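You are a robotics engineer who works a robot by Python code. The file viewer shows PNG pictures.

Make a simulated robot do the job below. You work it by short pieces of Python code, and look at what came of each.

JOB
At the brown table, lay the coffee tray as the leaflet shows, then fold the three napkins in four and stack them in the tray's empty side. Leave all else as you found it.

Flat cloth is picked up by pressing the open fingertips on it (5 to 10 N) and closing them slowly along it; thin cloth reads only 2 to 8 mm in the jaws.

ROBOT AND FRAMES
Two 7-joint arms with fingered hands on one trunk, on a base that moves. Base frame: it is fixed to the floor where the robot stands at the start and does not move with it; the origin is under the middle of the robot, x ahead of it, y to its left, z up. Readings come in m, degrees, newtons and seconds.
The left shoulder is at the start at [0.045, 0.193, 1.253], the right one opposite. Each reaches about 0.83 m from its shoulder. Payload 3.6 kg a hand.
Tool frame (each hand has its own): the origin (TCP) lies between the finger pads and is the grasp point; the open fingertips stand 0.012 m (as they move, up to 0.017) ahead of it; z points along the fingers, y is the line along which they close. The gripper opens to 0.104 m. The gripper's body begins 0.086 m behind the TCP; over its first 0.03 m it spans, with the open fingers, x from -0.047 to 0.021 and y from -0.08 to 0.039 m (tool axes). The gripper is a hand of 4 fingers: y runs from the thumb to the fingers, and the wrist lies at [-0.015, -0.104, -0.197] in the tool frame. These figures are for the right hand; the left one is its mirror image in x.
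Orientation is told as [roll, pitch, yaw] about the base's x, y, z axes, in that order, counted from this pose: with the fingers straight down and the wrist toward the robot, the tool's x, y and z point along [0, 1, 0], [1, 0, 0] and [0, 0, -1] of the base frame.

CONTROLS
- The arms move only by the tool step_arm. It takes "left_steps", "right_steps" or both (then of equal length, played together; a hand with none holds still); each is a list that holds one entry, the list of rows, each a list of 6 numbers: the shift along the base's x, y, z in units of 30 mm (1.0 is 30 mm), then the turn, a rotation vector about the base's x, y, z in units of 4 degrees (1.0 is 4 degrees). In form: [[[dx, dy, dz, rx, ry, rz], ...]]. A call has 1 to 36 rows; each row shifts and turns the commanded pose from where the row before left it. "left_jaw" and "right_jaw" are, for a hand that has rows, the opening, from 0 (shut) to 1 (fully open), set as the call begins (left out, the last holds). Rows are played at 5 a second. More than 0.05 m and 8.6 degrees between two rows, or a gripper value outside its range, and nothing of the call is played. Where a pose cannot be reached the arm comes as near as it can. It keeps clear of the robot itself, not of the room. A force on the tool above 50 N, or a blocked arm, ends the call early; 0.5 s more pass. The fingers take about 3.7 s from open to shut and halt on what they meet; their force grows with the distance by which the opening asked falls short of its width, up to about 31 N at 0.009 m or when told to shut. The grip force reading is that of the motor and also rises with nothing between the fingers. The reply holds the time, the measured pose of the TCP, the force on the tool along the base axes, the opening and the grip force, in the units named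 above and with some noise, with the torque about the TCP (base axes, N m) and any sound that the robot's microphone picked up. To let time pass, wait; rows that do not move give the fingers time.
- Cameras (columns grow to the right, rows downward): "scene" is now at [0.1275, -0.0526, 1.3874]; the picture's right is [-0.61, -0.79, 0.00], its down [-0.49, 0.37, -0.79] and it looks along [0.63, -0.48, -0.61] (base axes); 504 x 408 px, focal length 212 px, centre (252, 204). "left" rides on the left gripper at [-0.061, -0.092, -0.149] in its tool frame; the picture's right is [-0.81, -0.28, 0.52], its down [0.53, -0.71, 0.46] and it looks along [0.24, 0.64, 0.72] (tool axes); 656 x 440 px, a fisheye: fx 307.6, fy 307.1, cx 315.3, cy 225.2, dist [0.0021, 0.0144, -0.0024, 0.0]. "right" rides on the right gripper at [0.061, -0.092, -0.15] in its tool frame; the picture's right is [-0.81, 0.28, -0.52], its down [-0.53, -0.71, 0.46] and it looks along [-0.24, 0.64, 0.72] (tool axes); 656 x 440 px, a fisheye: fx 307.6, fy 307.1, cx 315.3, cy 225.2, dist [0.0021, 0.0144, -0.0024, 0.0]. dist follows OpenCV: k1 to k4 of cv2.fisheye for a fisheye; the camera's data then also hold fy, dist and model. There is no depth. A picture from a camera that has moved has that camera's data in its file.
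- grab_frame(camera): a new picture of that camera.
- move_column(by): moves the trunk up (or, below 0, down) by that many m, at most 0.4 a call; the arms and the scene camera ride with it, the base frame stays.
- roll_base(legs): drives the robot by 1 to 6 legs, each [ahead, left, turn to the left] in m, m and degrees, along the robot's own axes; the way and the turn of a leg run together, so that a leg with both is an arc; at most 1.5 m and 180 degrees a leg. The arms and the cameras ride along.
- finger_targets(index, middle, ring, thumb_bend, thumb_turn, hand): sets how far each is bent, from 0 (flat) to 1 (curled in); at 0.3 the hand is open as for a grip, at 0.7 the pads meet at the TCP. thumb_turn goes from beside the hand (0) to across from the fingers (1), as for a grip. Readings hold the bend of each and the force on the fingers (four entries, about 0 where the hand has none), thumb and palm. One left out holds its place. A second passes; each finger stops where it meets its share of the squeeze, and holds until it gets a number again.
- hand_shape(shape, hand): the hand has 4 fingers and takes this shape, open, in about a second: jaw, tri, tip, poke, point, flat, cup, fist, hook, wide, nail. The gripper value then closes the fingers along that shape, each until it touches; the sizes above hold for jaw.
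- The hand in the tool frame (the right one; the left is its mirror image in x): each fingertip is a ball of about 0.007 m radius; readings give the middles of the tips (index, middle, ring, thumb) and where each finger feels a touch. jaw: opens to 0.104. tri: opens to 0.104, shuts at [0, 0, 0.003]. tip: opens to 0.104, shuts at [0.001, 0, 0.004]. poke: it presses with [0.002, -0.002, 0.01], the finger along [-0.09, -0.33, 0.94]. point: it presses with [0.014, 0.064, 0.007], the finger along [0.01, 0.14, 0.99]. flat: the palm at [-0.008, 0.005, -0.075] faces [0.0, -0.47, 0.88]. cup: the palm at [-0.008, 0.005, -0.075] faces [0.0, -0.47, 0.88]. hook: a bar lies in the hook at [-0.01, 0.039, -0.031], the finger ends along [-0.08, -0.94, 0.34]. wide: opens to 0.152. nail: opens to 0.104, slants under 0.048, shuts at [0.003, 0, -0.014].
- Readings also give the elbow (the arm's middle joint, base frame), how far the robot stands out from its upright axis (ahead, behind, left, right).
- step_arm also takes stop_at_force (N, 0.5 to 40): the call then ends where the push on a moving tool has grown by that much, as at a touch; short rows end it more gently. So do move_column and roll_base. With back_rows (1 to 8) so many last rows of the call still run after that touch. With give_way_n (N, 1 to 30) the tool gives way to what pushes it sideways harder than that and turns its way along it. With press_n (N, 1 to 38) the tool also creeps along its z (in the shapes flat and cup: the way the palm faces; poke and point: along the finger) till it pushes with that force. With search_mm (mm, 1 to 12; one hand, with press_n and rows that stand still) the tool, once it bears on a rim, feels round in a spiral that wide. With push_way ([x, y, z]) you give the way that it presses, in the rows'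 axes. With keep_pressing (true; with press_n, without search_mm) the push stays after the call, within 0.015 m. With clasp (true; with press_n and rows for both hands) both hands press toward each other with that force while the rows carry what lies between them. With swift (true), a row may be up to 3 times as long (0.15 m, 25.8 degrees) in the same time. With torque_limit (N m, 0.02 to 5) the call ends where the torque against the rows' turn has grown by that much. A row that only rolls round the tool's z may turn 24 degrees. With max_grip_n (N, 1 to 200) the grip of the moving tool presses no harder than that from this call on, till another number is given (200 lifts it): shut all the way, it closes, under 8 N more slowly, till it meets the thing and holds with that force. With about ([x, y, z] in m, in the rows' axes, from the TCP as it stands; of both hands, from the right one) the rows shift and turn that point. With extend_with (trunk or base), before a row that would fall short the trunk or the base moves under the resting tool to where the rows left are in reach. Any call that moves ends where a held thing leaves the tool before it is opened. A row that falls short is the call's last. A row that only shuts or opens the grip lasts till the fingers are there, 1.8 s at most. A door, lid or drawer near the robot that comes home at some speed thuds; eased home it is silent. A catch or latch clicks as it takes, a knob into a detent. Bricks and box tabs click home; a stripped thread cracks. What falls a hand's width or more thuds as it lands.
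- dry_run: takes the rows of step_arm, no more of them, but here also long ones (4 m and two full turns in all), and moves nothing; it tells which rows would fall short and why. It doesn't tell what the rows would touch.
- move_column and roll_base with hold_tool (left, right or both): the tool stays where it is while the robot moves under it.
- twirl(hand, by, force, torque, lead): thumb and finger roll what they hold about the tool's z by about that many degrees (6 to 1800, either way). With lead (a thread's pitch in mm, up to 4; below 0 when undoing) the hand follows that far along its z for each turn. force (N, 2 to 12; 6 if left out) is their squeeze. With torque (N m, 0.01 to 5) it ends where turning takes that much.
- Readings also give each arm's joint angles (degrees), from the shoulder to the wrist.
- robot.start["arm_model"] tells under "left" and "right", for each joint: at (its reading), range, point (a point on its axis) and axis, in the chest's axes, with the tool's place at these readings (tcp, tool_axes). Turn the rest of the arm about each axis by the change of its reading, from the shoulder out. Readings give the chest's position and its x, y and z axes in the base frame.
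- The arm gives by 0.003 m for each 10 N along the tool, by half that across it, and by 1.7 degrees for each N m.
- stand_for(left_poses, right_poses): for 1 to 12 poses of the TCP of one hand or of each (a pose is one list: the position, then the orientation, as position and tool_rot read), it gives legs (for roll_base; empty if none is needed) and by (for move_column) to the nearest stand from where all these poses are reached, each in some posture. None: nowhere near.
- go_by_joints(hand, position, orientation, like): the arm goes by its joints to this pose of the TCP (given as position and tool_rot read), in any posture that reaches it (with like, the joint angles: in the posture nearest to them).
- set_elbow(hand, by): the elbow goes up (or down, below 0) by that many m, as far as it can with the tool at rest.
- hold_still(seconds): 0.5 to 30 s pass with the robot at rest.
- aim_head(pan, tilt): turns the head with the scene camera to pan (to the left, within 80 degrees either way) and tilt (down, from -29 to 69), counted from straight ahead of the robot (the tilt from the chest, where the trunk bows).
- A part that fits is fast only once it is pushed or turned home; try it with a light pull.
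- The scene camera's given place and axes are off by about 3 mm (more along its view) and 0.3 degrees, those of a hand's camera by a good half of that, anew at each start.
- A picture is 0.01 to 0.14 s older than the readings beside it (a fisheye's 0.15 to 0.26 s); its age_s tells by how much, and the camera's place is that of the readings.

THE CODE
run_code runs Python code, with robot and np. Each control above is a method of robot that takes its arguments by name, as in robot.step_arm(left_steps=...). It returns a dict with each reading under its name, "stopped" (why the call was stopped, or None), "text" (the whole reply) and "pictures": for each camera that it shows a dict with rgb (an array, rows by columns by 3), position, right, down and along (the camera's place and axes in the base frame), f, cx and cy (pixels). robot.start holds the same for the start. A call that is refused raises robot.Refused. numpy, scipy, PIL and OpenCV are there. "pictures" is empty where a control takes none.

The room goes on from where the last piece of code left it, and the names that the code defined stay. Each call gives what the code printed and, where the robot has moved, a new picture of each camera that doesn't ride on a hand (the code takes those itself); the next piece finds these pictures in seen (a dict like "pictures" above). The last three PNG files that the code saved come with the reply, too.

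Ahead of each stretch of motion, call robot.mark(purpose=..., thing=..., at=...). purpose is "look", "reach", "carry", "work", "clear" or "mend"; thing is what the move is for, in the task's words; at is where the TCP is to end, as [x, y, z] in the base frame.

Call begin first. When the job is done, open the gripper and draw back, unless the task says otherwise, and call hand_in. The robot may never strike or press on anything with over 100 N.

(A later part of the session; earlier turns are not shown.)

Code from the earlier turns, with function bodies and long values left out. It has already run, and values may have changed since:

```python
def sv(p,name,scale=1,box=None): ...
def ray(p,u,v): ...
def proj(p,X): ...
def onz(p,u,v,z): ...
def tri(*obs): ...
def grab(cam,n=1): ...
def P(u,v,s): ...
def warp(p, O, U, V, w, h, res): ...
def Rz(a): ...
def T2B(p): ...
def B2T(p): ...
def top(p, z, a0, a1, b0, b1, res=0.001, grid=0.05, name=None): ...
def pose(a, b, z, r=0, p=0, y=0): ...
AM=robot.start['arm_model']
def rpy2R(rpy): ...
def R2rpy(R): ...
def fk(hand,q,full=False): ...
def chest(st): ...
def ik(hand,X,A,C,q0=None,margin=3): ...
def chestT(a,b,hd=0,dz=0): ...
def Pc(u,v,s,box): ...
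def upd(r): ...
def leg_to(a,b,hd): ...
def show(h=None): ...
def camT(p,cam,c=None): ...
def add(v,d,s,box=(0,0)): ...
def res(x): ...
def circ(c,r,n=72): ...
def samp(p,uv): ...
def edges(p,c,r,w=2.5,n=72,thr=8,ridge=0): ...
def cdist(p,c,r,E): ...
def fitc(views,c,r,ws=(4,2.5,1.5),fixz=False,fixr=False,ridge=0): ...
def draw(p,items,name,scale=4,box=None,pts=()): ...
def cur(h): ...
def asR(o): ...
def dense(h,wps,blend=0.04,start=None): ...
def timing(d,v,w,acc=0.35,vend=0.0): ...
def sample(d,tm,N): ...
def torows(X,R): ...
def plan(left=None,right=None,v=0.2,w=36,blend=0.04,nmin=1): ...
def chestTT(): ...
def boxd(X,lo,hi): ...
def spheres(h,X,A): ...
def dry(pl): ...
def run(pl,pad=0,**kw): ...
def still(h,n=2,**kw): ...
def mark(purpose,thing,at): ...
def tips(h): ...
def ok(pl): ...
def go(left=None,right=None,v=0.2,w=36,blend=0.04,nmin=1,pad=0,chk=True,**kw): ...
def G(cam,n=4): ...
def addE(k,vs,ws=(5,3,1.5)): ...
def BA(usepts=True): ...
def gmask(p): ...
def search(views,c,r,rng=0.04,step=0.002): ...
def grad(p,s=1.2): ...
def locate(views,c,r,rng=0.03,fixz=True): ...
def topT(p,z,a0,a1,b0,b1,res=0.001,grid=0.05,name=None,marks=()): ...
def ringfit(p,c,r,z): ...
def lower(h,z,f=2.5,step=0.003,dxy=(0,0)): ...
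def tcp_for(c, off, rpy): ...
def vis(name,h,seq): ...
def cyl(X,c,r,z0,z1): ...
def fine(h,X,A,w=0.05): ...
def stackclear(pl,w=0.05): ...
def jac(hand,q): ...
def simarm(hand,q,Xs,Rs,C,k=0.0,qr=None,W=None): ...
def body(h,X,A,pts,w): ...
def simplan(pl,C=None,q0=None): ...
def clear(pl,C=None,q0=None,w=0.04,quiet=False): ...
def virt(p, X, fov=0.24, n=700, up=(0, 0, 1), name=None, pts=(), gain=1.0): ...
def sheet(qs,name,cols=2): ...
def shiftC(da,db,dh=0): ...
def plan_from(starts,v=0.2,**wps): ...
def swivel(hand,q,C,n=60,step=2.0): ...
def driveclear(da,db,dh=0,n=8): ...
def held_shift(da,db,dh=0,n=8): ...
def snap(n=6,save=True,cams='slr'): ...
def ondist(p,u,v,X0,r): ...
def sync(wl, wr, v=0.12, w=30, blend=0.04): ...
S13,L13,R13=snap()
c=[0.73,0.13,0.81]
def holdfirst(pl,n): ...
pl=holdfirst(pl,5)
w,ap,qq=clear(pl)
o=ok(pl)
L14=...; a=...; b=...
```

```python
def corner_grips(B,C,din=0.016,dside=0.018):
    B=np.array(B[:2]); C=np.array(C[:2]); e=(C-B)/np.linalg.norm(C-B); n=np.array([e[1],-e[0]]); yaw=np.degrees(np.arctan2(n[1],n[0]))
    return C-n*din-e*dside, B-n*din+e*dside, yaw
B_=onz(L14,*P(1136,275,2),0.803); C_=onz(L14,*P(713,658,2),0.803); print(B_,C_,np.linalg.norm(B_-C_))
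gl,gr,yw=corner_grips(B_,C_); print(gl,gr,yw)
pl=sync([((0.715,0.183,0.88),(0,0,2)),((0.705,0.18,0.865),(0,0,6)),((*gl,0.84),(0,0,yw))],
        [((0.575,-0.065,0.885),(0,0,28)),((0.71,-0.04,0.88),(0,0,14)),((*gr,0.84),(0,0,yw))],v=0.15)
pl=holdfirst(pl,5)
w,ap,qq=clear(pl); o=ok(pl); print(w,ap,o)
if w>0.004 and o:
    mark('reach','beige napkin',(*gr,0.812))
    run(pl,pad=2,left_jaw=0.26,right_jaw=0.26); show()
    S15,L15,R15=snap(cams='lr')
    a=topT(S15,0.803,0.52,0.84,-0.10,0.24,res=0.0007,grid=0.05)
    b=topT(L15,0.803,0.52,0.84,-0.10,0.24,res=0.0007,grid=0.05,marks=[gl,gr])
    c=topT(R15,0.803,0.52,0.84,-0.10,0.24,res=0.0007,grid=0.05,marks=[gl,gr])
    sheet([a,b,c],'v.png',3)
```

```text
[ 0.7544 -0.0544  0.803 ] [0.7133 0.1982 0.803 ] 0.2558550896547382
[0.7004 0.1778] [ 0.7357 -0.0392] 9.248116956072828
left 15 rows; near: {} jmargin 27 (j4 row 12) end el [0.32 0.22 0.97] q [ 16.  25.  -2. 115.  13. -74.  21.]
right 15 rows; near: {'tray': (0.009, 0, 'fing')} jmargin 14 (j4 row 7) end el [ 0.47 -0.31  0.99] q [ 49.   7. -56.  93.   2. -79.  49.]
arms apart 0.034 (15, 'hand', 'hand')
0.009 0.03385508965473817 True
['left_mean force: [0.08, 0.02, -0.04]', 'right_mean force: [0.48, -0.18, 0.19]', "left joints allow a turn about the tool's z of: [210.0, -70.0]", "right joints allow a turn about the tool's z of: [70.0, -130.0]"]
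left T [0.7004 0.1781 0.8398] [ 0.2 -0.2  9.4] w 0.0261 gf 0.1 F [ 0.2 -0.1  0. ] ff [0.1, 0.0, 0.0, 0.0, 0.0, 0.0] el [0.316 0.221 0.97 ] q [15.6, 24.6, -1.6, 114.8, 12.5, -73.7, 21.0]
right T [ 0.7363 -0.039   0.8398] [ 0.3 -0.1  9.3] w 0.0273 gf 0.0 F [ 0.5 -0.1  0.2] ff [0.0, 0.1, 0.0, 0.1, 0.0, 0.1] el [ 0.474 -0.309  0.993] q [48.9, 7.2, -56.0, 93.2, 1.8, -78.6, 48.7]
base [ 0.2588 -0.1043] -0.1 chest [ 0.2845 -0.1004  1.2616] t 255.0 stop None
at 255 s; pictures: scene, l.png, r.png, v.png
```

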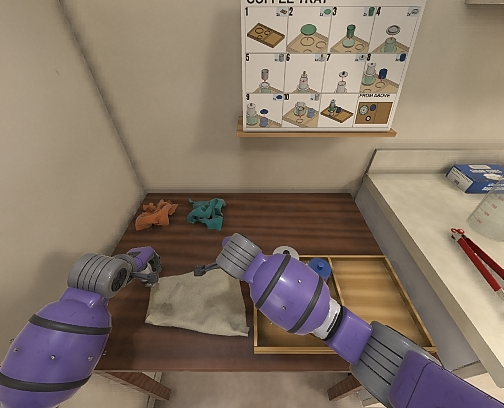

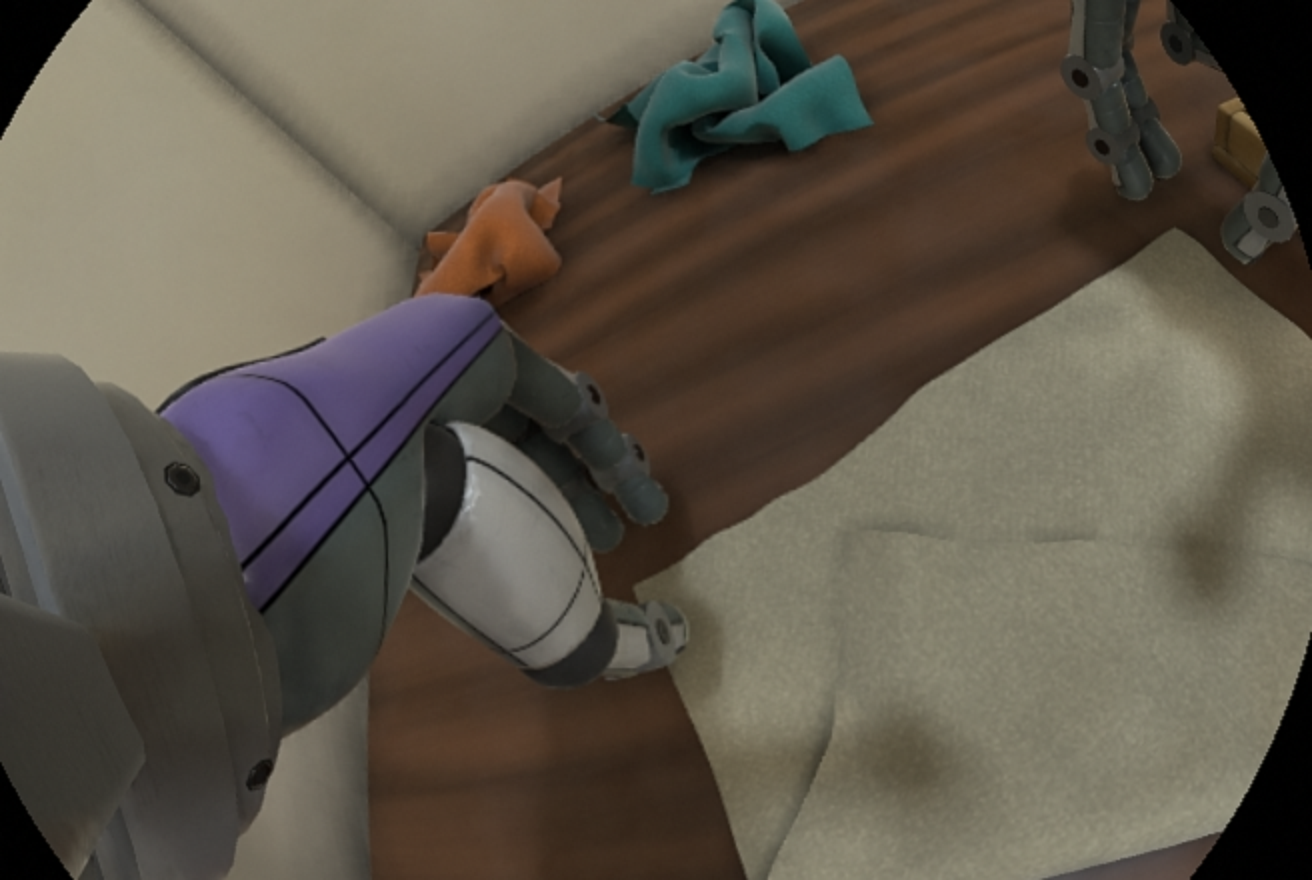

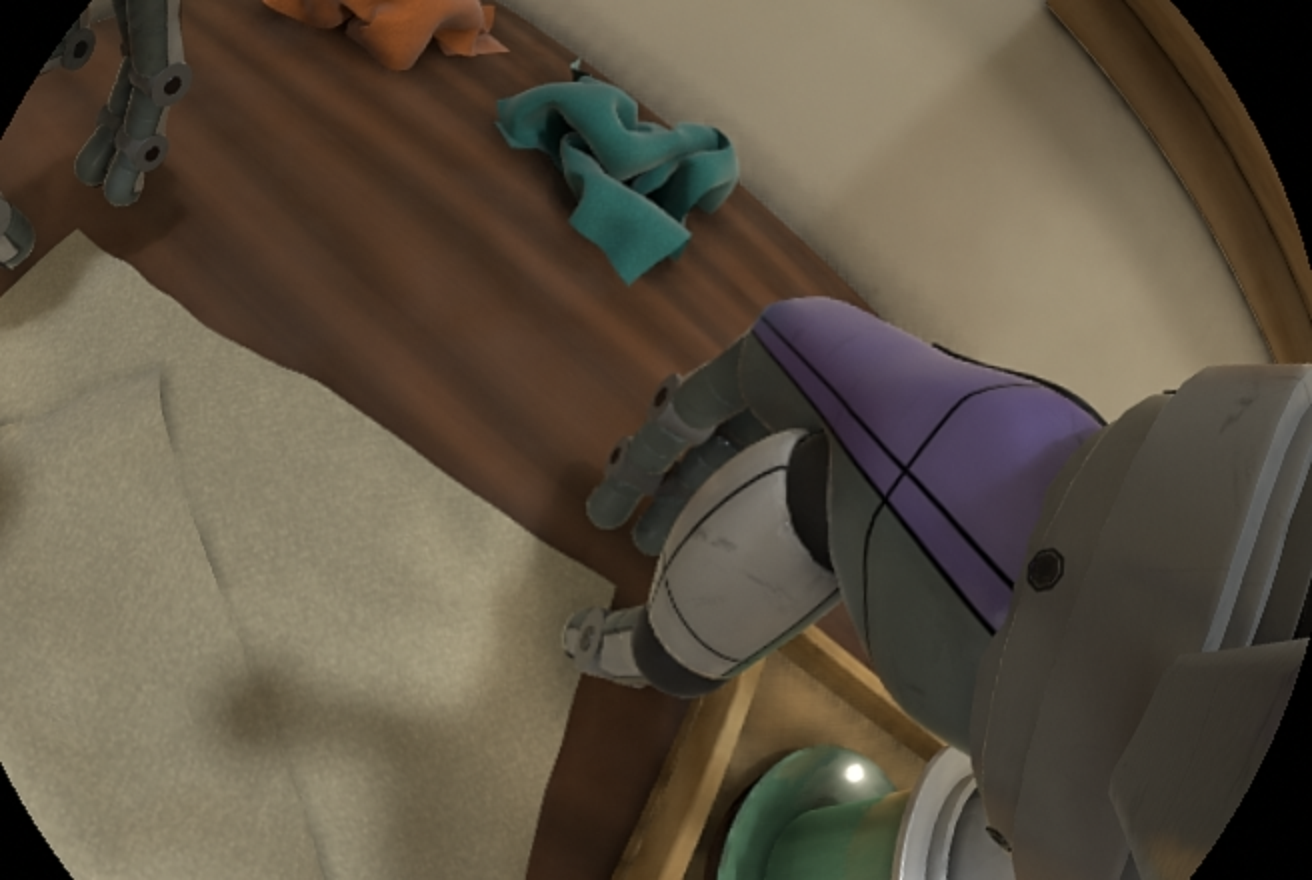

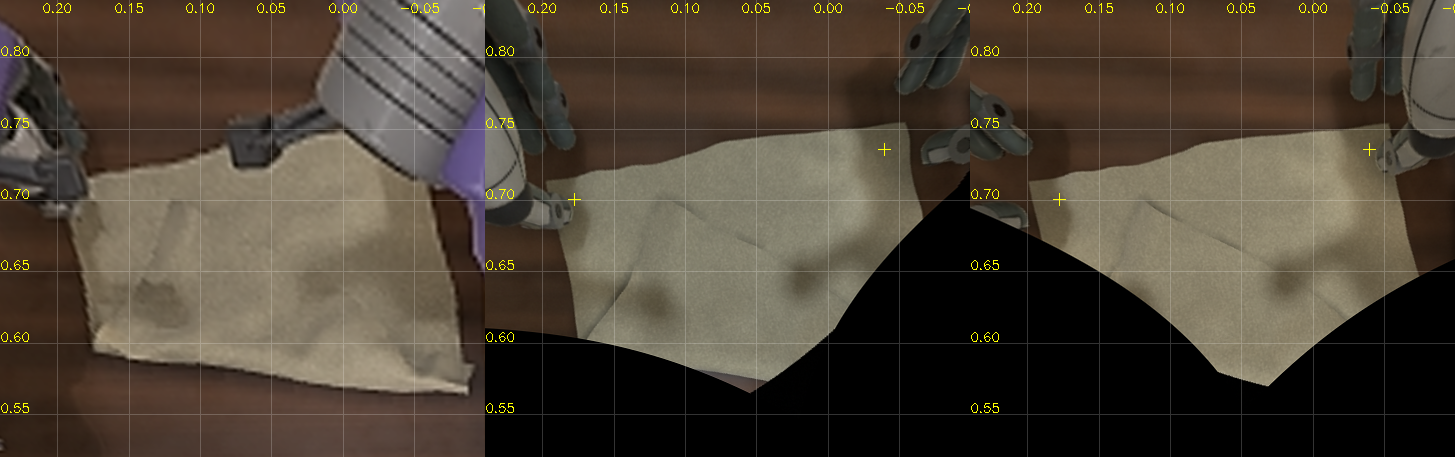

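```python
def pinch(hs,z=0.814,press=6,nclose=8,targets=None):
    wp={h:[((*(cur(h)[0][:2] if not targets else targets[h]),z),None)] for h in hs}
    pl=sync(wp.get('left'),wp.get('right'),v=0.05)
    run(pl)
    H='both' if len(hs)==2 else hs[0]
    still(H,3,press_n=press); show(None if len(hs)==2 else hs[0])
    still(H,nclose,press_n=press,max_grip_n=20,**{h+'_jaw':0 for h in hs}); show(None if len(hs)==2 else hs[0])
pinch(['left','right'])
S16,L16,R16=snap(cams='lr')
```

```text
["left joints allow a turn about the tool's z of: [210.0, -70.0]", "right joints allow a turn about the tool's z of: [70.0, -120.0]"]
['left_mean force: [-0.04, -0.1, 4.53]', 'left_touch: [-, [0.0127, 0.0179, 0.0129], -, [-0.0033, -0.0242, 0.0128]]', 'right_mean force: [-0.12, -0.27, 4.1]', "left joints allow a turn about the tool's z of: [210.0, -70.0]", "right joints allow a turn about the tool's z of: [60.0, -120.0]"] None
left T [0.7002 0.1781 0.8118] [ 0.1 -0.2  9.4] w 0.0287 gf 0.1 F [-0.5  0.   8.5] ff [0.0, 0.7, 0.1, 0.0, 2.6, 0.0] el [0.311 0.216 0.967] q [14.5, 23.5, -2.4, 110.3, 11.1, -68.4, 20.7]
right T [ 0.7359 -0.0388  0.8121] [ 0.4 -0.1  9.4] w 0.0278 gf 0.2 F [-0.2 -0.6  6.9] ff [0.0, 0.0, 0.1, 0.0, 0.0, 0.0] el [ 0.467 -0.306  0.988] q [47.4, 6.8, -56.6, 88.9, 0.3, -73.8, 49.3]
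base [ 0.2588 -0.1043] -0.1 chest [ 0.2834 -0.1009  1.2618] t 257.4 stop None
['left_mean force: [-0.89, 0.02, 5.43]', 'left_touch: [-, [0.0095, 0.0, 0.009], -, -]', 'right_mean force: [-0.1, 0.67, 5.54]', "left joints allow a turn about the tool's z of: [210.0, -70.0]", "right joints allow a turn about the tool's z of: [60.0, -120.0]"] None
left T [0.6997 0.1776 0.8122] [ 0.2 -0.4  9.4] w 0.0 gf 20.0 F [-0.9 -0.   6. ] ff [0.1, 5.2, 0.1, 0.0, 0.0, 0.1] el [0.311 0.216 0.967] q [14.4, 23.5, -2.5, 110.6, 10.9, -68.4, 20.8]
right T [ 0.7359 -0.0384  0.8125] [ 0.5 -0.3  9.4] w 0.0 gf 19.7 F [-0.6  0.3  7.3] ff [0.0, 0.0, 0.1, 0.0, 0.1, 0.1] el [ 0.467 -0.306  0.988] q [47.2, 6.8, -56.5, 89.1, 0.1, -73.7, 49.4]
base [ 0.2588 -0.1043] -0.1 chest [ 0.2834 -0.1007  1.2617] t 260.8 stop None
at 261 s; pictures: scene, l.png, r.png
```

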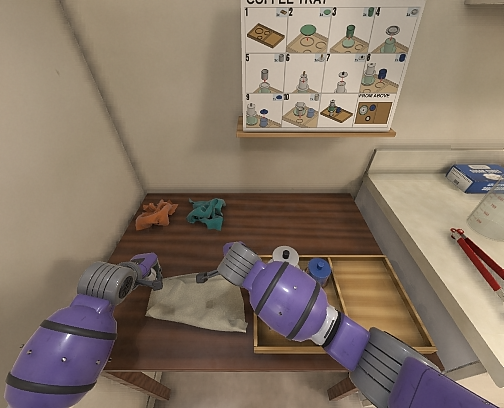

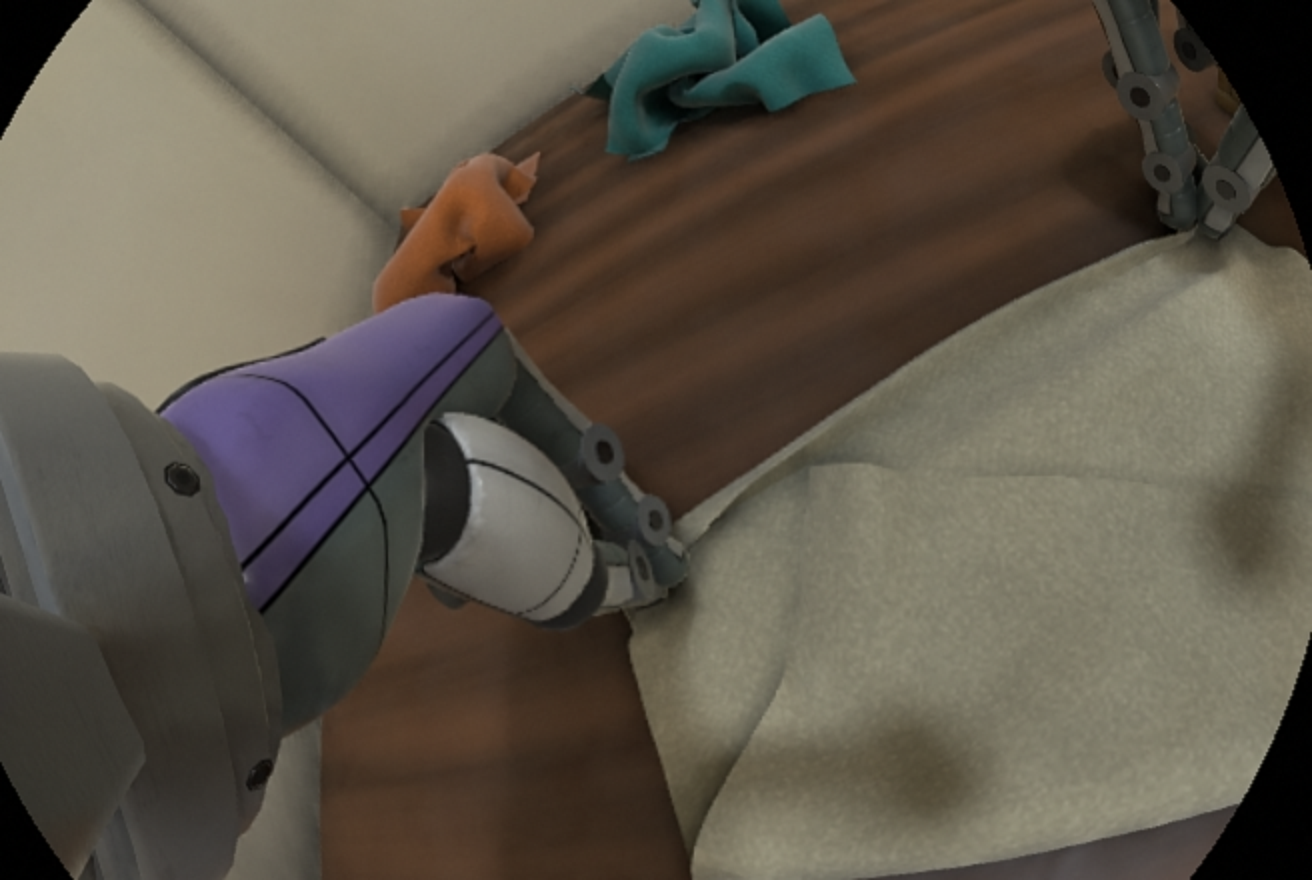

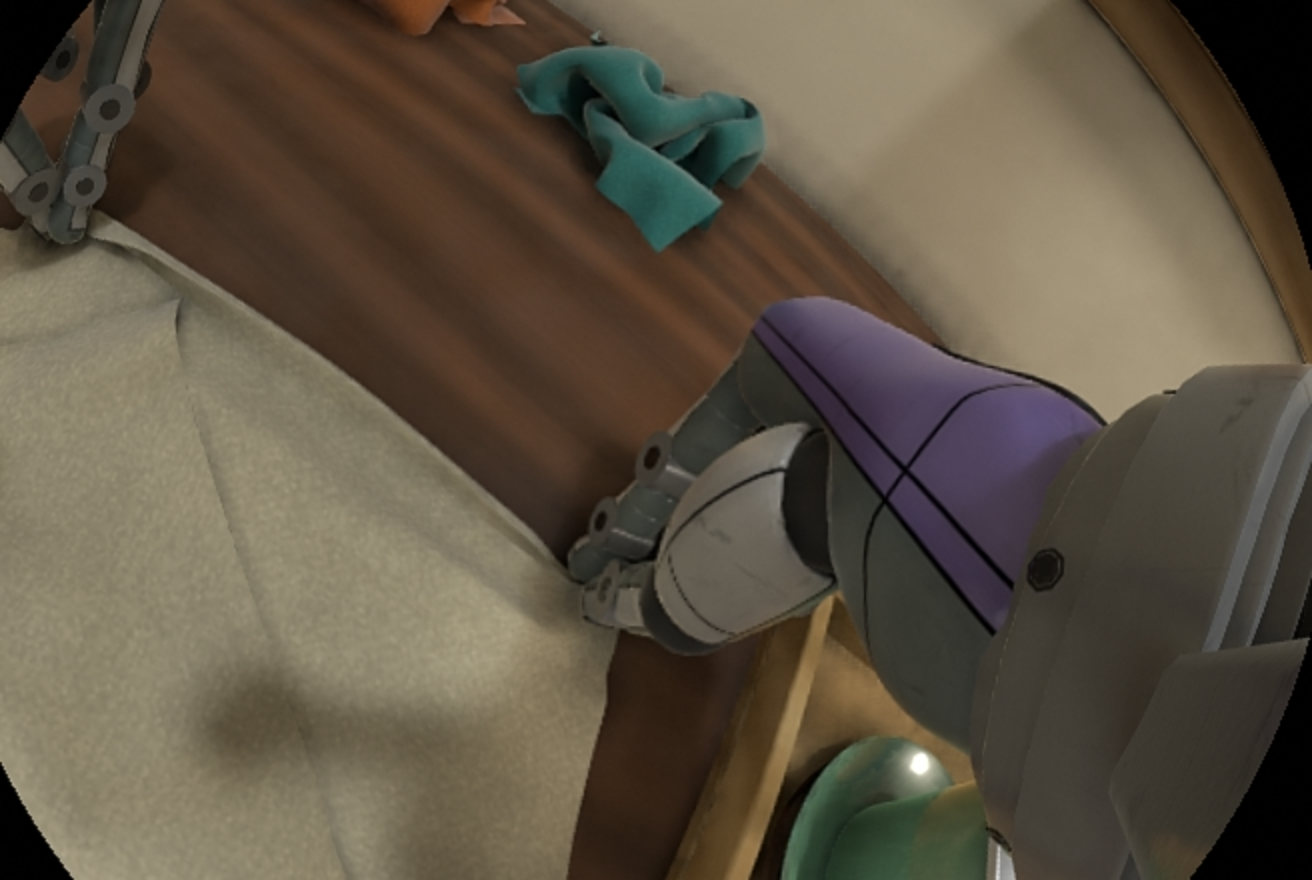

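```python
mark('work','beige napkin',(0.73,-0.02,1.07))
l,r=cur('left')[0],cur('right')[0]
pl=sync([(l+[-0.005,0,0.04],None)],[(r+[-0.005,0,0.04],None)],v=0.08)
run(pl,pad=1); show()
S17,L17,R17=snap(cams='lr')
```

```text
["left joints allow a turn about the tool's z of: [220.0, -70.0]", "right joints allow a turn about the tool's z of: [70.0, -140.0]"]
left T [0.6953 0.1776 0.8494] [ 0.1 -0.2  9.4] w 0.0 gf 20.2 F [-0.1 -0.3 -0.3] ff [0.0, 0.1, 0.0, 0.1, 0.0, 0.0] el [0.314 0.224 0.971] q [15.1, 24.9, -1.0, 117.1, 12.9, -75.6, 21.3]
right T [ 0.731  -0.0394  0.8495] [ 0.3 -0.2  9.3] w 0.0 gf 19.7 F [0.2 0.3 0.3] ff [0.1, 0.0, 0.0, 0.0, 0.0, 0.0] el [ 0.471 -0.308  0.991] q [48.2, 7.1, -55.1, 95.7, 1.3, -80.8, 47.9]
base [ 0.2588 -0.1043] -0.1 chest [ 0.2845 -0.1004  1.2616] t 262.1 stop None
at 263 s; pictures: scene, l.png, r.png
```

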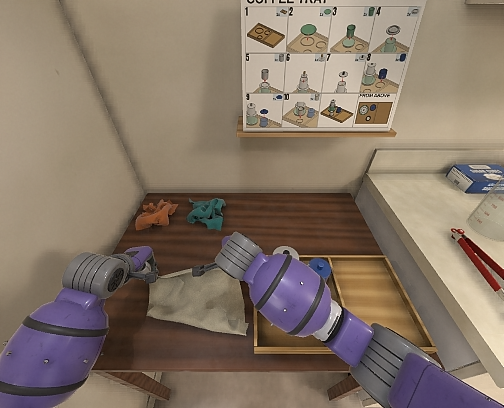

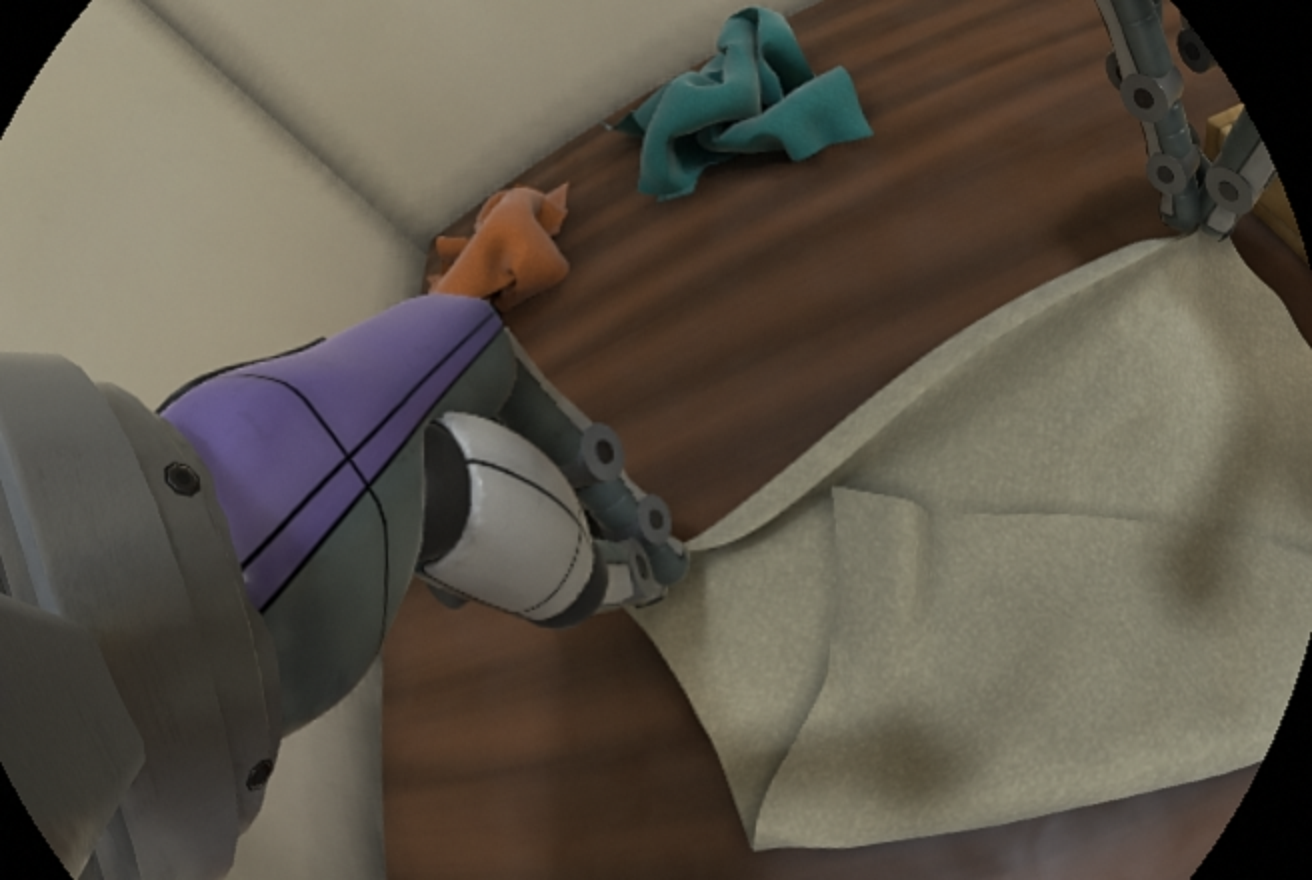

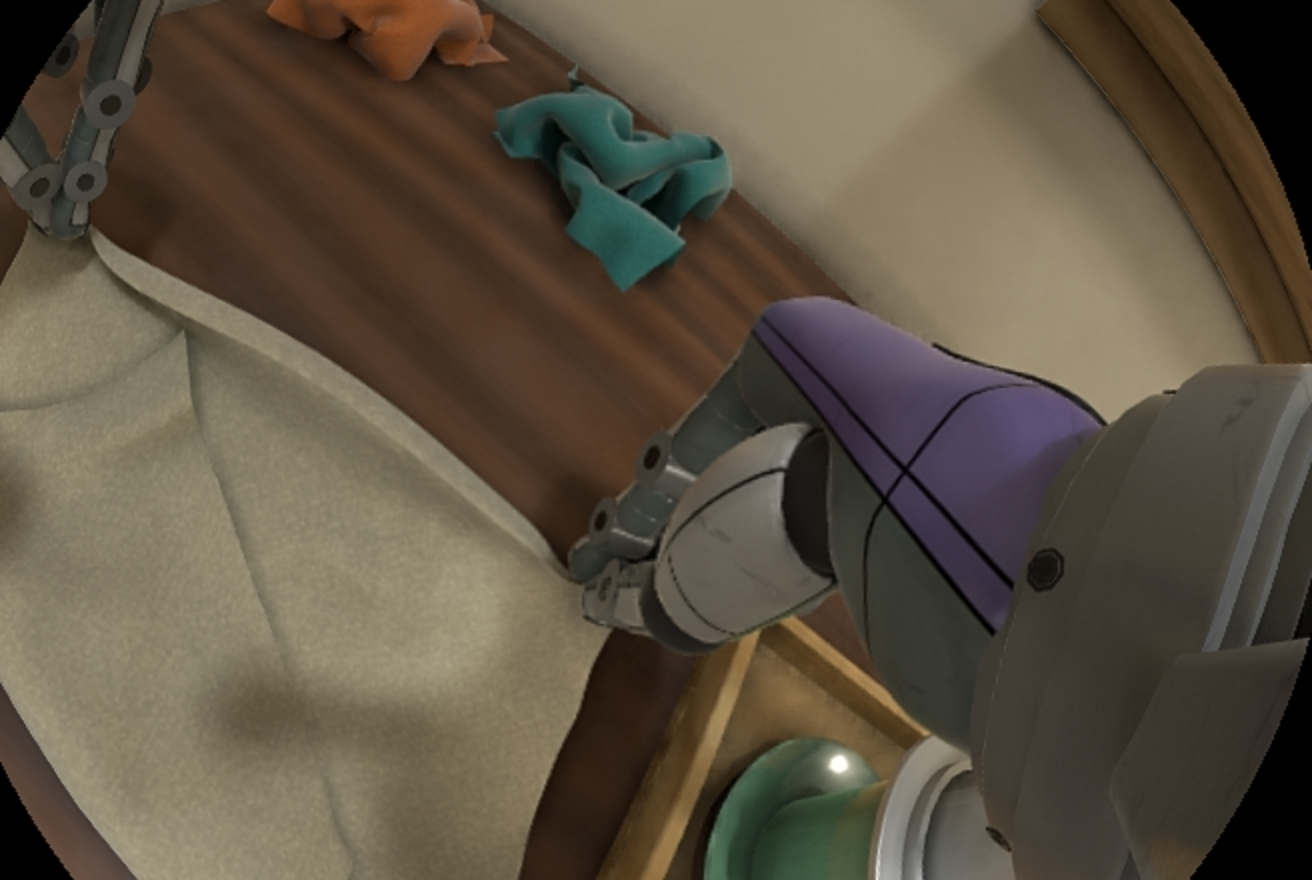

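```python
def pair(c,th,z,half,pitch=0):
    t=np.radians(th); e=np.array([-np.sin(t),np.cos(t)]); c=np.array(c[:2])
    return ((*(c+e*half),z),(0,pitch,th)),((*(c-e*half),z),(0,pitch,th))
def sync2(ps,**kw): return sync([p[0] for p in ps],[p[1] for p in ps],**kw)
half=np.linalg.norm(cur('left')[0]-cur('right')[0])/2; print(half)
for th,cn in ((-30,(0.645,0.10)),(-25,(0.645,0.10))):
    n=np.array([np.cos(np.radians(th)),np.sin(np.radians(th))]); cn=np.array(cn)
    ps=[pair((0.68,0.08),0,0.96,half,-5),pair(cn,th,1.075,half,-10)]
    full=ps+[pair(cn,th,1.045,half,-10),pair(cn+n*0.125,th,0.93,half,-10),pair(cn+n*0.02,th,0.82,half,0)]
    pl=sync2(full,v=0.15); print(th,clear(pl)[:2],ok(pl))
```

```text
0.10996442606588731
left 23 rows; near: {'lwall': (-0.003, 10, 'fore')} jmargin 12 (j4 row 5) end el [0.35 0.27 1.  ] q [ 22.  36.  -4.  98.  51. -63. -25.]
right 23 rows; near: {'set': (0.034, 17, 'fing')} jmargin -31 (j6 row 10) end el [ 0.4  -0.23  0.96] q [  35.   -7.  -66.   94.  -26. -108.   87.]
arms apart 0.027 (8, 'hand', 'hand')
-30 (-0.003, np.float64(0.026691426544140234)) True
left 23 rows; near: {'lwall': (-0.002, 10, 'fore')} jmargin 12 (j4 row 6) end el [0.33 0.27 1.  ] q [ 19.  35.  -2. 101.  47. -63. -19.]
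right 23 rows; near: {} jmargin -28 (j6 row 10) end el [ 0.41 -0.24  0.96] q [  36.   -5.  -66.   95.  -24. -105.   83.]
arms apart 0.029 (7, 'hand', 'hand')
-25 (-0.002, np.float64(0.028903210195922315)) True
at 265 s; pictures: scene
```

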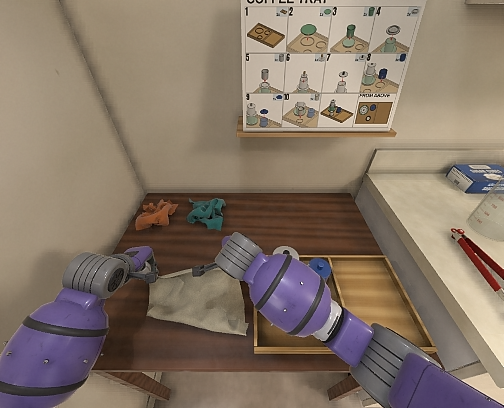

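```python
def jm(pl,C=None,q0=None):
    out,N=simplan(pl,C,q0); m={}
    for h in pl:
        Q=np.array([o[2] for o in out[h]]); rg=np.array(AM[h]['range']); m[h]=float(np.minimum(Q-rg[:,0],rg[:,1]-Q).min().round())
    return m
def pair(c,th,z,half,pitch=0,yl=None,yr=None):
    t=np.radians(th); e=np.array([-np.sin(t),np.cos(t)]); c=np.array(c[:2])
    return ((*(c+e*half),z),(0,pitch,th if yl is None else yl)),((*(c-e*half),z),(0,pitch,th if yr is None else yr))
print(AM['right']['range'])
import itertools
for th,cn,dy,pt in itertools.product((-20,-30),((0.66,0.09),(0.71,0.09)),(0,15),(-20,-40)):
    n=np.array([np.cos(np.radians(th)),np.sin(np.radians(th))]); cn=np.array(cn); y=th+dy
    full=[pair((0.70,0.075),0,0.96,half,pt/2,y/2+5,y/2+5),pair(cn,th,1.075,half,pt,y,y),pair(cn,th,1.045,half,pt,y,y),pair(cn+n*0.125,th,0.93,half,pt/2,y,y),pair(cn+n*0.02,th,0.82,half,0,y,y)]
    pl=sync2(full,v=0.2); w,ap,_=clear(pl,quiet=True); print(th,cn,dy,pt,round(w,3),round(ap,3),jm(pl))
```

```text
[[-66.0, 170.0], [-23.0, 147.0], [-147.0, 147.0], [2.0, 144.0], [-164.0, 164.0], [-115.0, 115.0], [-172.0, 172.0]]
-20 [0.66 0.09] 0 -20 0.004 0.031 {'left': 12.0, 'right': -19.0}
-20 [0.66 0.09] 0 -40 -0.002 0.031 {'left': 10.0, 'right': -11.0}
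-20 [0.66 0.09] 15 -20 0.03 0.033 {'left': 6.0, 'right': -11.0}
-20 [0.66 0.09] 15 -40 0.035 0.033 {'left': 3.0, 'right': 1.0}
-20 [0.71 0.09] 0 -20 0.008 0.031 {'left': 15.0, 'right': -13.0}
-20 [0.71 0.09] 0 -40 -0.004 0.031 {'left': 13.0, 'right': -4.0}
-20 [0.71 0.09] 15 -20 0.035 0.033 {'left': 13.0, 'right': -5.0}
-20 [0.71 0.09] 15 -40 0.035 0.033 {'left': 9.0, 'right': 7.0}
-30 [0.66 0.09] 0 -20 -0.006 0.028 {'left': 16.0, 'right': -26.0}
-30 [0.66 0.09] 0 -40 -0.02 0.028 {'left': 14.0, 'right': -19.0}
-30 [0.66 0.09] 15 -20 0.016 0.028 {'left': 12.0, 'right': -19.0}
-30 [0.66 0.09] 15 -40 0.014 0.028 {'left': 9.0, 'right': -10.0}
-30 [0.71 0.09] 0 -20 0.001 0.028 {'left': 17.0, 'right': -19.0}
-30 [0.71 0.09] 0 -40 -0.018 0.028 {'left': 15.0, 'right': -13.0}
-30 [0.71 0.09] 15 -20 0.023 0.028 {'left': 15.0, 'right': -12.0}
-30 [0.71 0.09] 15 -40 0.015 0.028 {'left': 12.0, 'right': -3.0}
at 265 s; pictures: none, as the robot has not moved
```

```python
from scipy.spatial.transform import Rotation as Ro, Slerp
def sync(wl,wr,v=0.12,w=30,blend=0.04,starts=None):
    W={}
    for h,wp in (('left',wl),('right',wr)):
        if wp is None: continue
        X,A=cur(h) if not starts else starts[h]; Xs=[np.array(X,float)]; Rs=[Ro.from_matrix(A)]
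        for p,r in wp:
            Xs.append(np.array(p,float)); Rs.append(Rs[-1] if r is None else Ro.from_matrix(np.array(rpy2R(r))) )
        W[h]=(np.array(Xs),Ro.concatenate(Rs))
    n=len(next(iter(W.values()))[0]); T=[0]
    for i in range(n-1):
        T.append(T[-1]+max(1e-3,max(max(np.linalg.norm(X[i+1]-X[i])/v,np.degrees((R[i+1]*R[i].inv()).magnitude())/w) for X,R in W.values())))
    T=np.array(T); N=int(np.ceil((T[-1]+0.3)*5)); 
    u=np.linspace(0,1,N+1); k=min(0.3,1.5/N)
    vel=np.minimum(1,np.minimum((u[:-1]+0.5/N)/k,(1-u[:-1]-0.5/N)/k)); s=np.r_[0,np.cumsum(vel)]; s=s/s[-1]*T[-1]
    out={}
    for h,(X,R) in W.items():
        f=lambda t: np.stack([np.interp(t,T,X[:,j]) for j in range(3)],1)
        d=np.minimum(np.minimum(s,T[-1]-s),blend/v/2)
        out[h]=((f(s-d)+2*f(s)+f(s+d))/4,Slerp(T,R)(np.clip(s,0,T[-1])))
    return out
def ends(pl): return {h:(X[-1],R[-1].as_matrix()) for h,(X,R) in pl.items()}
def uv(th): t=np.radians(th); return np.array([np.cos(t),np.sin(t)]),np.array([-np.sin(t),np.cos(t)])
for th,c,y,pt in ((-20,(0.72,0.06),-5,-40),(-20,(0.72,0.06),0,-45),(-15,(0.72,0.065),0,-40),(-20,(0.735,0.06),-5,-45)):
    n,e=uv(th); c=np.array(c)
    full=[pair((0.71,0.07),0,0.96,half,-15,5,5),pair(c,th,1.075,half,pt,y,y),pair(c,th,1.045,half,pt,y,y),pair(c-n*0.12,th,0.93,half,-15,y,y),pair(c-n*0.02,th,0.82,half,0,y,y)]
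    pl=sync2(full,v=0.2); w,ap,q1=clear(pl,quiet=True); print(th,c,y,pt,round(w,3),round(ap,3),jm(pl))
    m=c-n*0.064; E=ends(pl); y2=th+85
    p2=sync([(E['left'][0]+[0,0,0.05],None),((0.55,0.2,0.98),(0,0,0))]+[((0.55,0.2,0.98),None)]*4,[(E['right'][0]+[0,0,0.05],None),((*(m+e*0.11),0.87),(0,0,y2)),((*(m+e*0.11),0.812),None),((*(m+e*0.05),0.90),None),((*(m-e*0.05),0.90),None),((*(m-e*0.11),0.82),(0,0,y2))],v=0.2,starts=E)
    clear(p2,q0=q1)
```

```text
-20 [0.72 0.06] -5 -40 0.023 0.034 {'left': 9.0, 'right': 3.0}
left 24 rows; near: {'lwall': (0.018, 11, 'fore')} jmargin -8 (j4 row 19) end el [0.2  0.3  1.04] q [-12.  38.  32. 152.  43. -87.  21.]
right 24 rows; near: {'tray': (0.023, 0, 'fing')} jmargin 3 (j2 row 15) end el [ 0.46 -0.38  1.  ] q [ 49.  21. -65. 105.  35. -61.   2.]
arms apart 0.009 (6, 'hand', 'hand')
-20 [0.72 0.06] 0 -45 0.026 0.034 {'left': 7.0, 'right': 8.0}
left 23 rows; near: {'lwall': (0.021, 11, 'fore')} jmargin -8 (j4 row 17) end el [0.2  0.3  1.04] q [-12.  38.  32. 152.  43. -87.  20.]
right 23 rows; near: {'tray': (0.026, 0, 'fing')} jmargin 2 (j2 row 14) end el [ 0.46 -0.38  1.  ] q [ 48.  21. -65. 105.  35. -61.   2.]
arms apart 0.01 (6, 'hand', 'hand')
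-15 [0.72  0.065] 0 -40 0.027 0.034 {'left': 6.0, 'right': 8.0}
left 24 rows; near: {'lwall': (0.027, 12, 'fore')} jmargin -8 (j4 row 15) end el [0.21 0.29 1.03] q [-11.  37.  32. 152.  43. -89.  19.]
right 24 rows; near: {'set': (0.026, 24, 'hand'), 'tray': (0.027, 0, 'fing')} jmargin 3 (j2 row 15) end el [ 0.47 -0.38  1.01] q [ 51.  22. -65. 103.  41. -60.  -5.]
arms apart 0.015 (6, 'hand', 'hand')
-20 [0.735 0.06 ] -5 -45 0.023 0.034 {'left': 11.0, 'right': 6.0}
left 24 rows; near: {'lwall': (0.01, 11, 'fore')} jmargin -8 (j4 row 15) end el [0.2  0.3  1.05] q [-13.  40.  32. 152.  44. -86.  22.]
right 24 rows; near: {'set': (0.029, 24, 'hand'), 'tray': (0.023, 0, 'fing')} jmargin 0 (j2 row 15) end el [ 0.47 -0.37  1.  ] q [ 49.  20. -63. 102.  36. -61.  -1.]
arms apart 0.008 (6, 'hand', 'hand')
at 265 s; pictures: none, as the robot has not moved
```

```python
th=-20; n,e=uv(th); c=np.array((0.725,0.06))
pl=sync2([pair((0.71,0.07),0,0.96,half,-15,5,5),pair(c,th,1.075,half,-45,0,0)],v=0.14)
w,ap,q1=clear(pl); o=ok(pl)
if w>0.015 and ap>0.02 and o:
    run(pl,pad=4); show()
    S18,L18,R18=snap()
```

```text
left 11 rows; near: {} jmargin 9 (j4 row 9) end el [0.32 0.23 0.98] q [ 16.  26.   7. 135.  13. -50.  17.]
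right 11 rows; near: {} jmargin 15 (j4 row 11) end el [ 0.48 -0.31  1.  ] q [ 52.   8. -72. 129. -45. -99.  56.]
arms apart 0.034 (2, 'hand', 'hand')
['left_mean force: [-0.32, -0.55, -0.1]', 'right_mean force: [0.78, 0.22, -0.1]', "left joints allow a turn about the tool's z of: [50.0, -40.0]", "right joints allow a turn about the tool's z of: [60.0, -310.0]"]
left T [0.7622 0.1638 1.0746] [  0.1 -45.1  -0.2] w 0.0 gf 20.5 F [ 0.1 -0.7 -0.1] ff [0.1, 0.0, 0.0, 0.0, 0.1, 0.0] el [0.317 0.233 0.976] q [15.7, 26.2, 7.7, 134.9, 13.0, -49.9, 17.0]
right T [ 0.6879 -0.0427  1.0747] [ -0.1 -45.   -0.3] w 0.0 gf 19.4 F [ 0.5  0.4 -0.1] ff [0.1, 0.0, 0.1, 0.0, 0.0, 0.1] el [ 0.479 -0.307  0.996] q [51.4, 7.7, -72.4, 128.6, -45.2, -99.3, 56.3]
base [ 0.2588 -0.1043] -0.1 chest [ 0.2846 -0.1004  1.2614] t 267.6 stop None
at 269 s; pictures: scene, s.png, l.png, r.png
```

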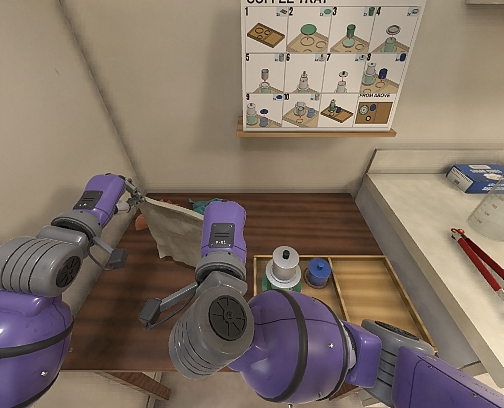

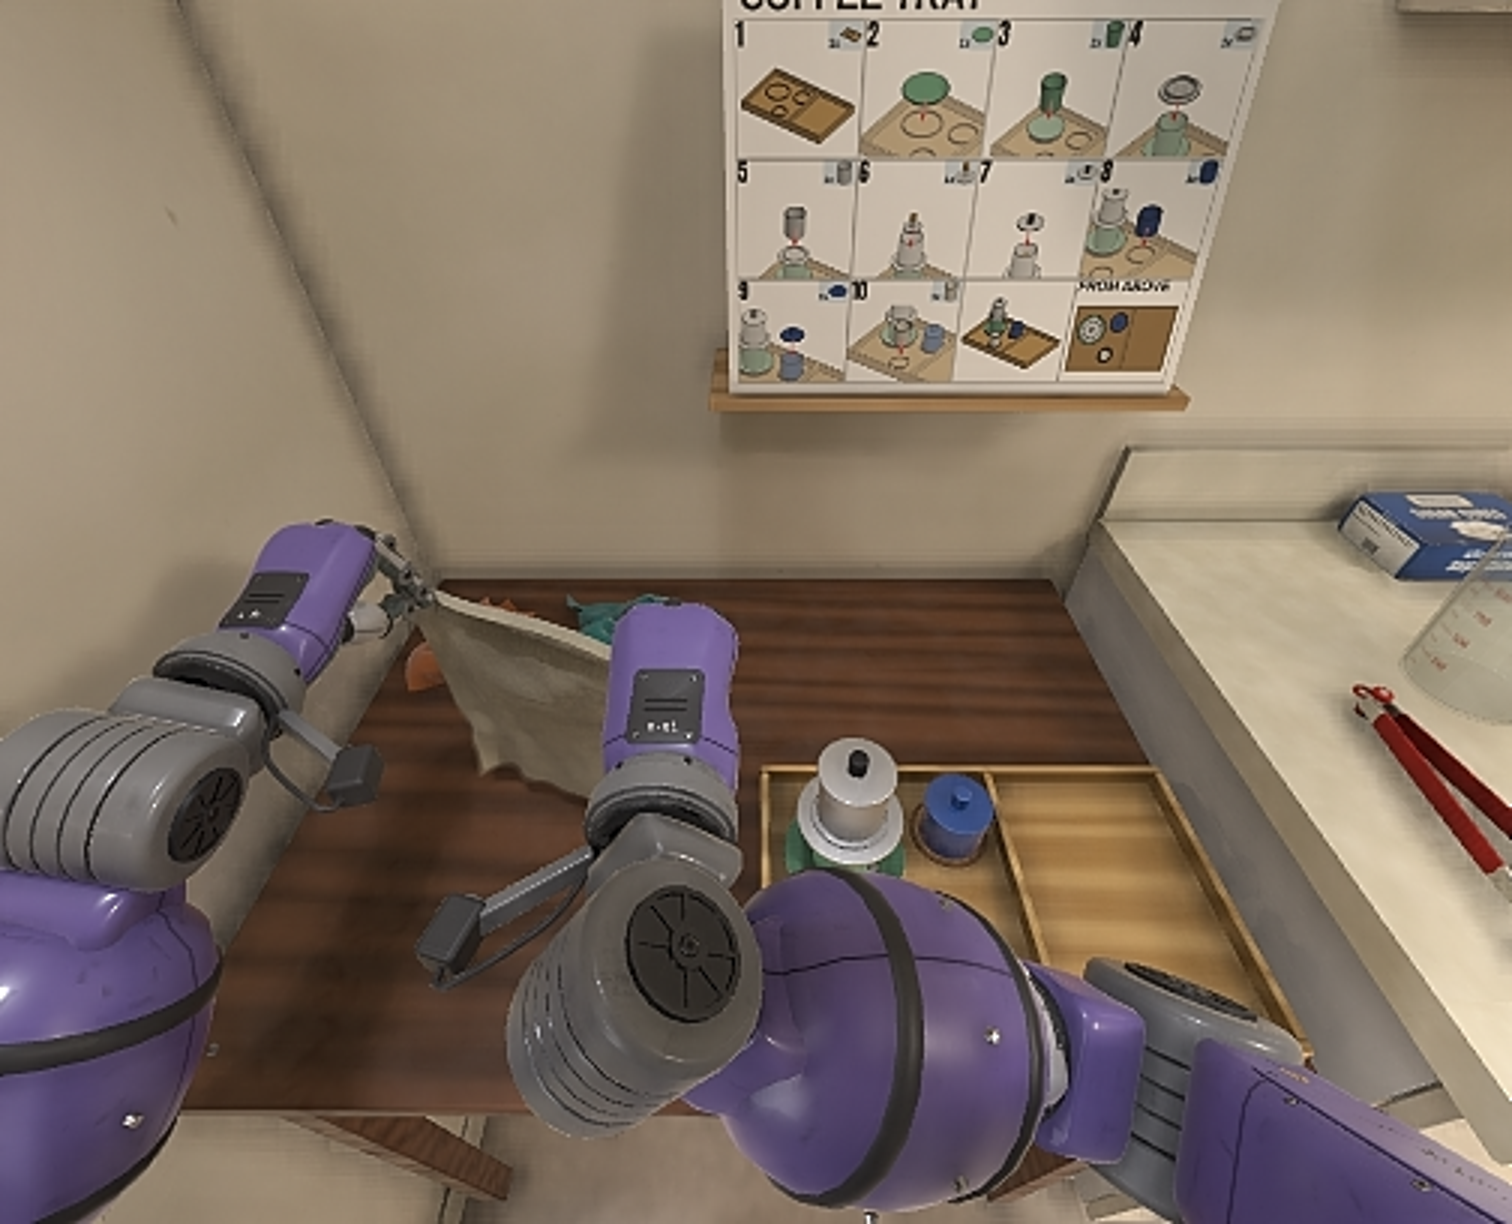

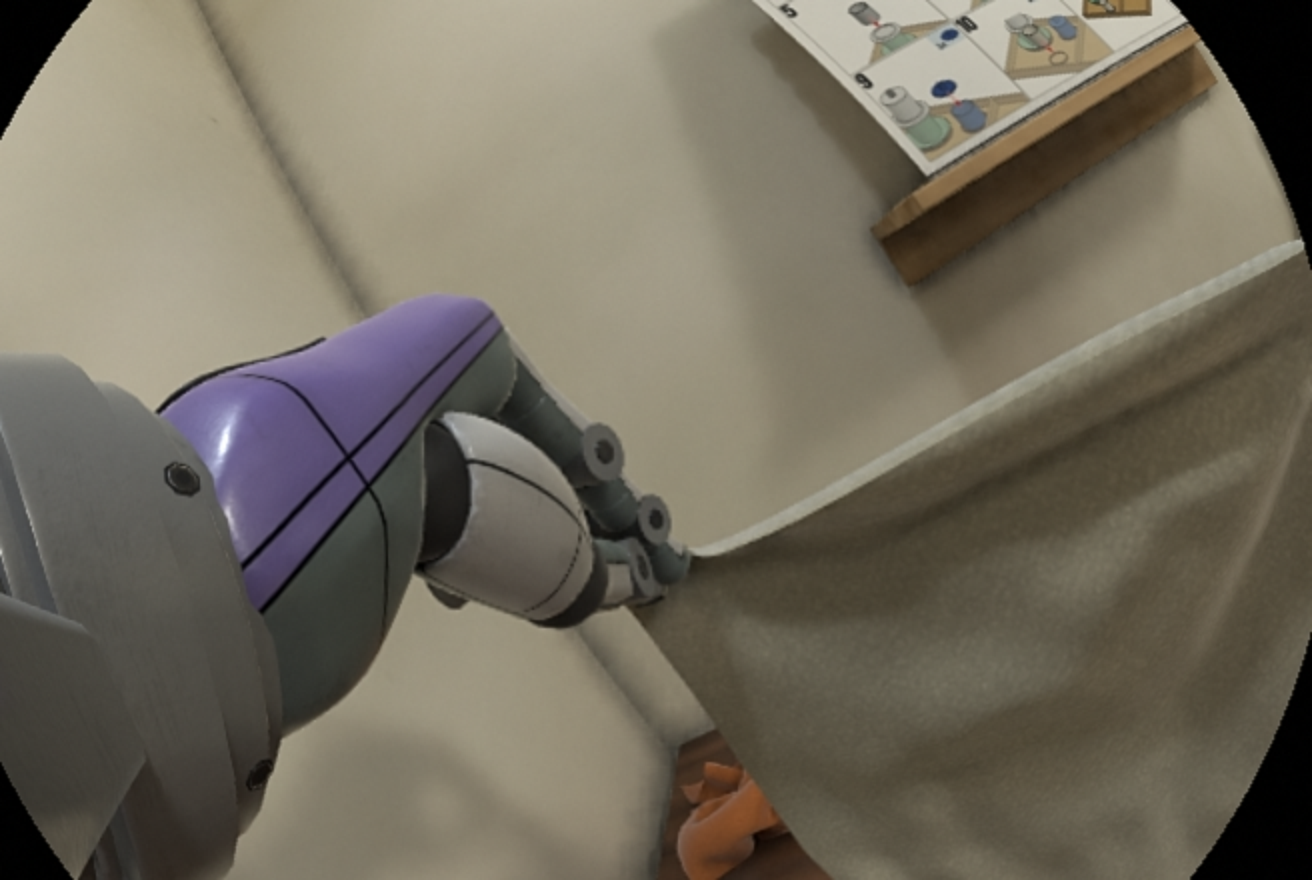

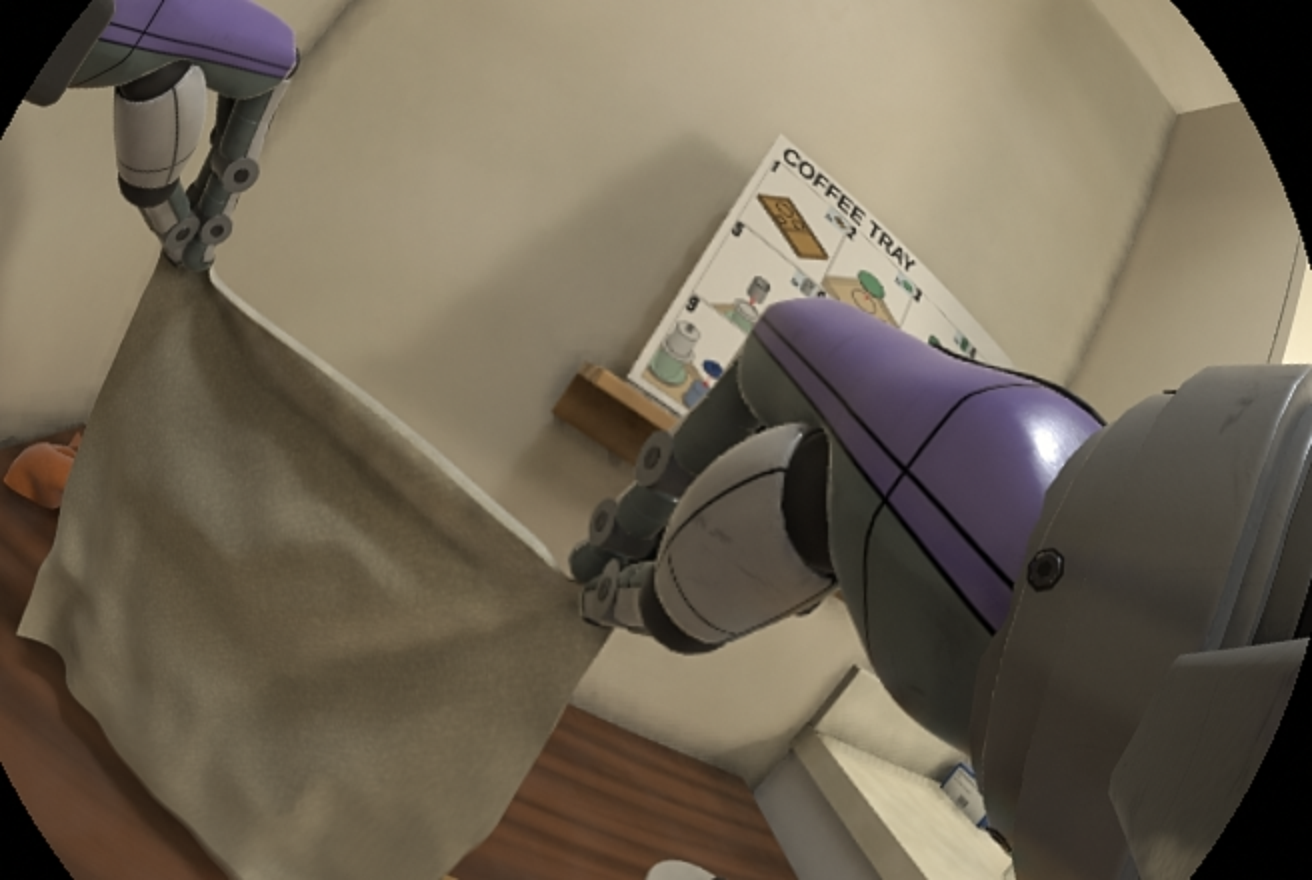

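```python
print(tri((S18,*P(480,778,3)),(R18,*P(18,635,2))))
print(tri((S18,*P(528,777,3)),(R18,*P(68,690,2))))
X=[0.75,0.10,0.86]
sheet([virt(S18,X,0.25,700),virt(R18,X,0.25,700)],'v.png')
```

```text
(array([0.7469, 0.1711, 0.8521]), [0.0001, 0.0001])
(array([0.7867, 0.1511, 0.7944]), [0.0016, 0.0016])
at 269 s; pictures: v.png
```

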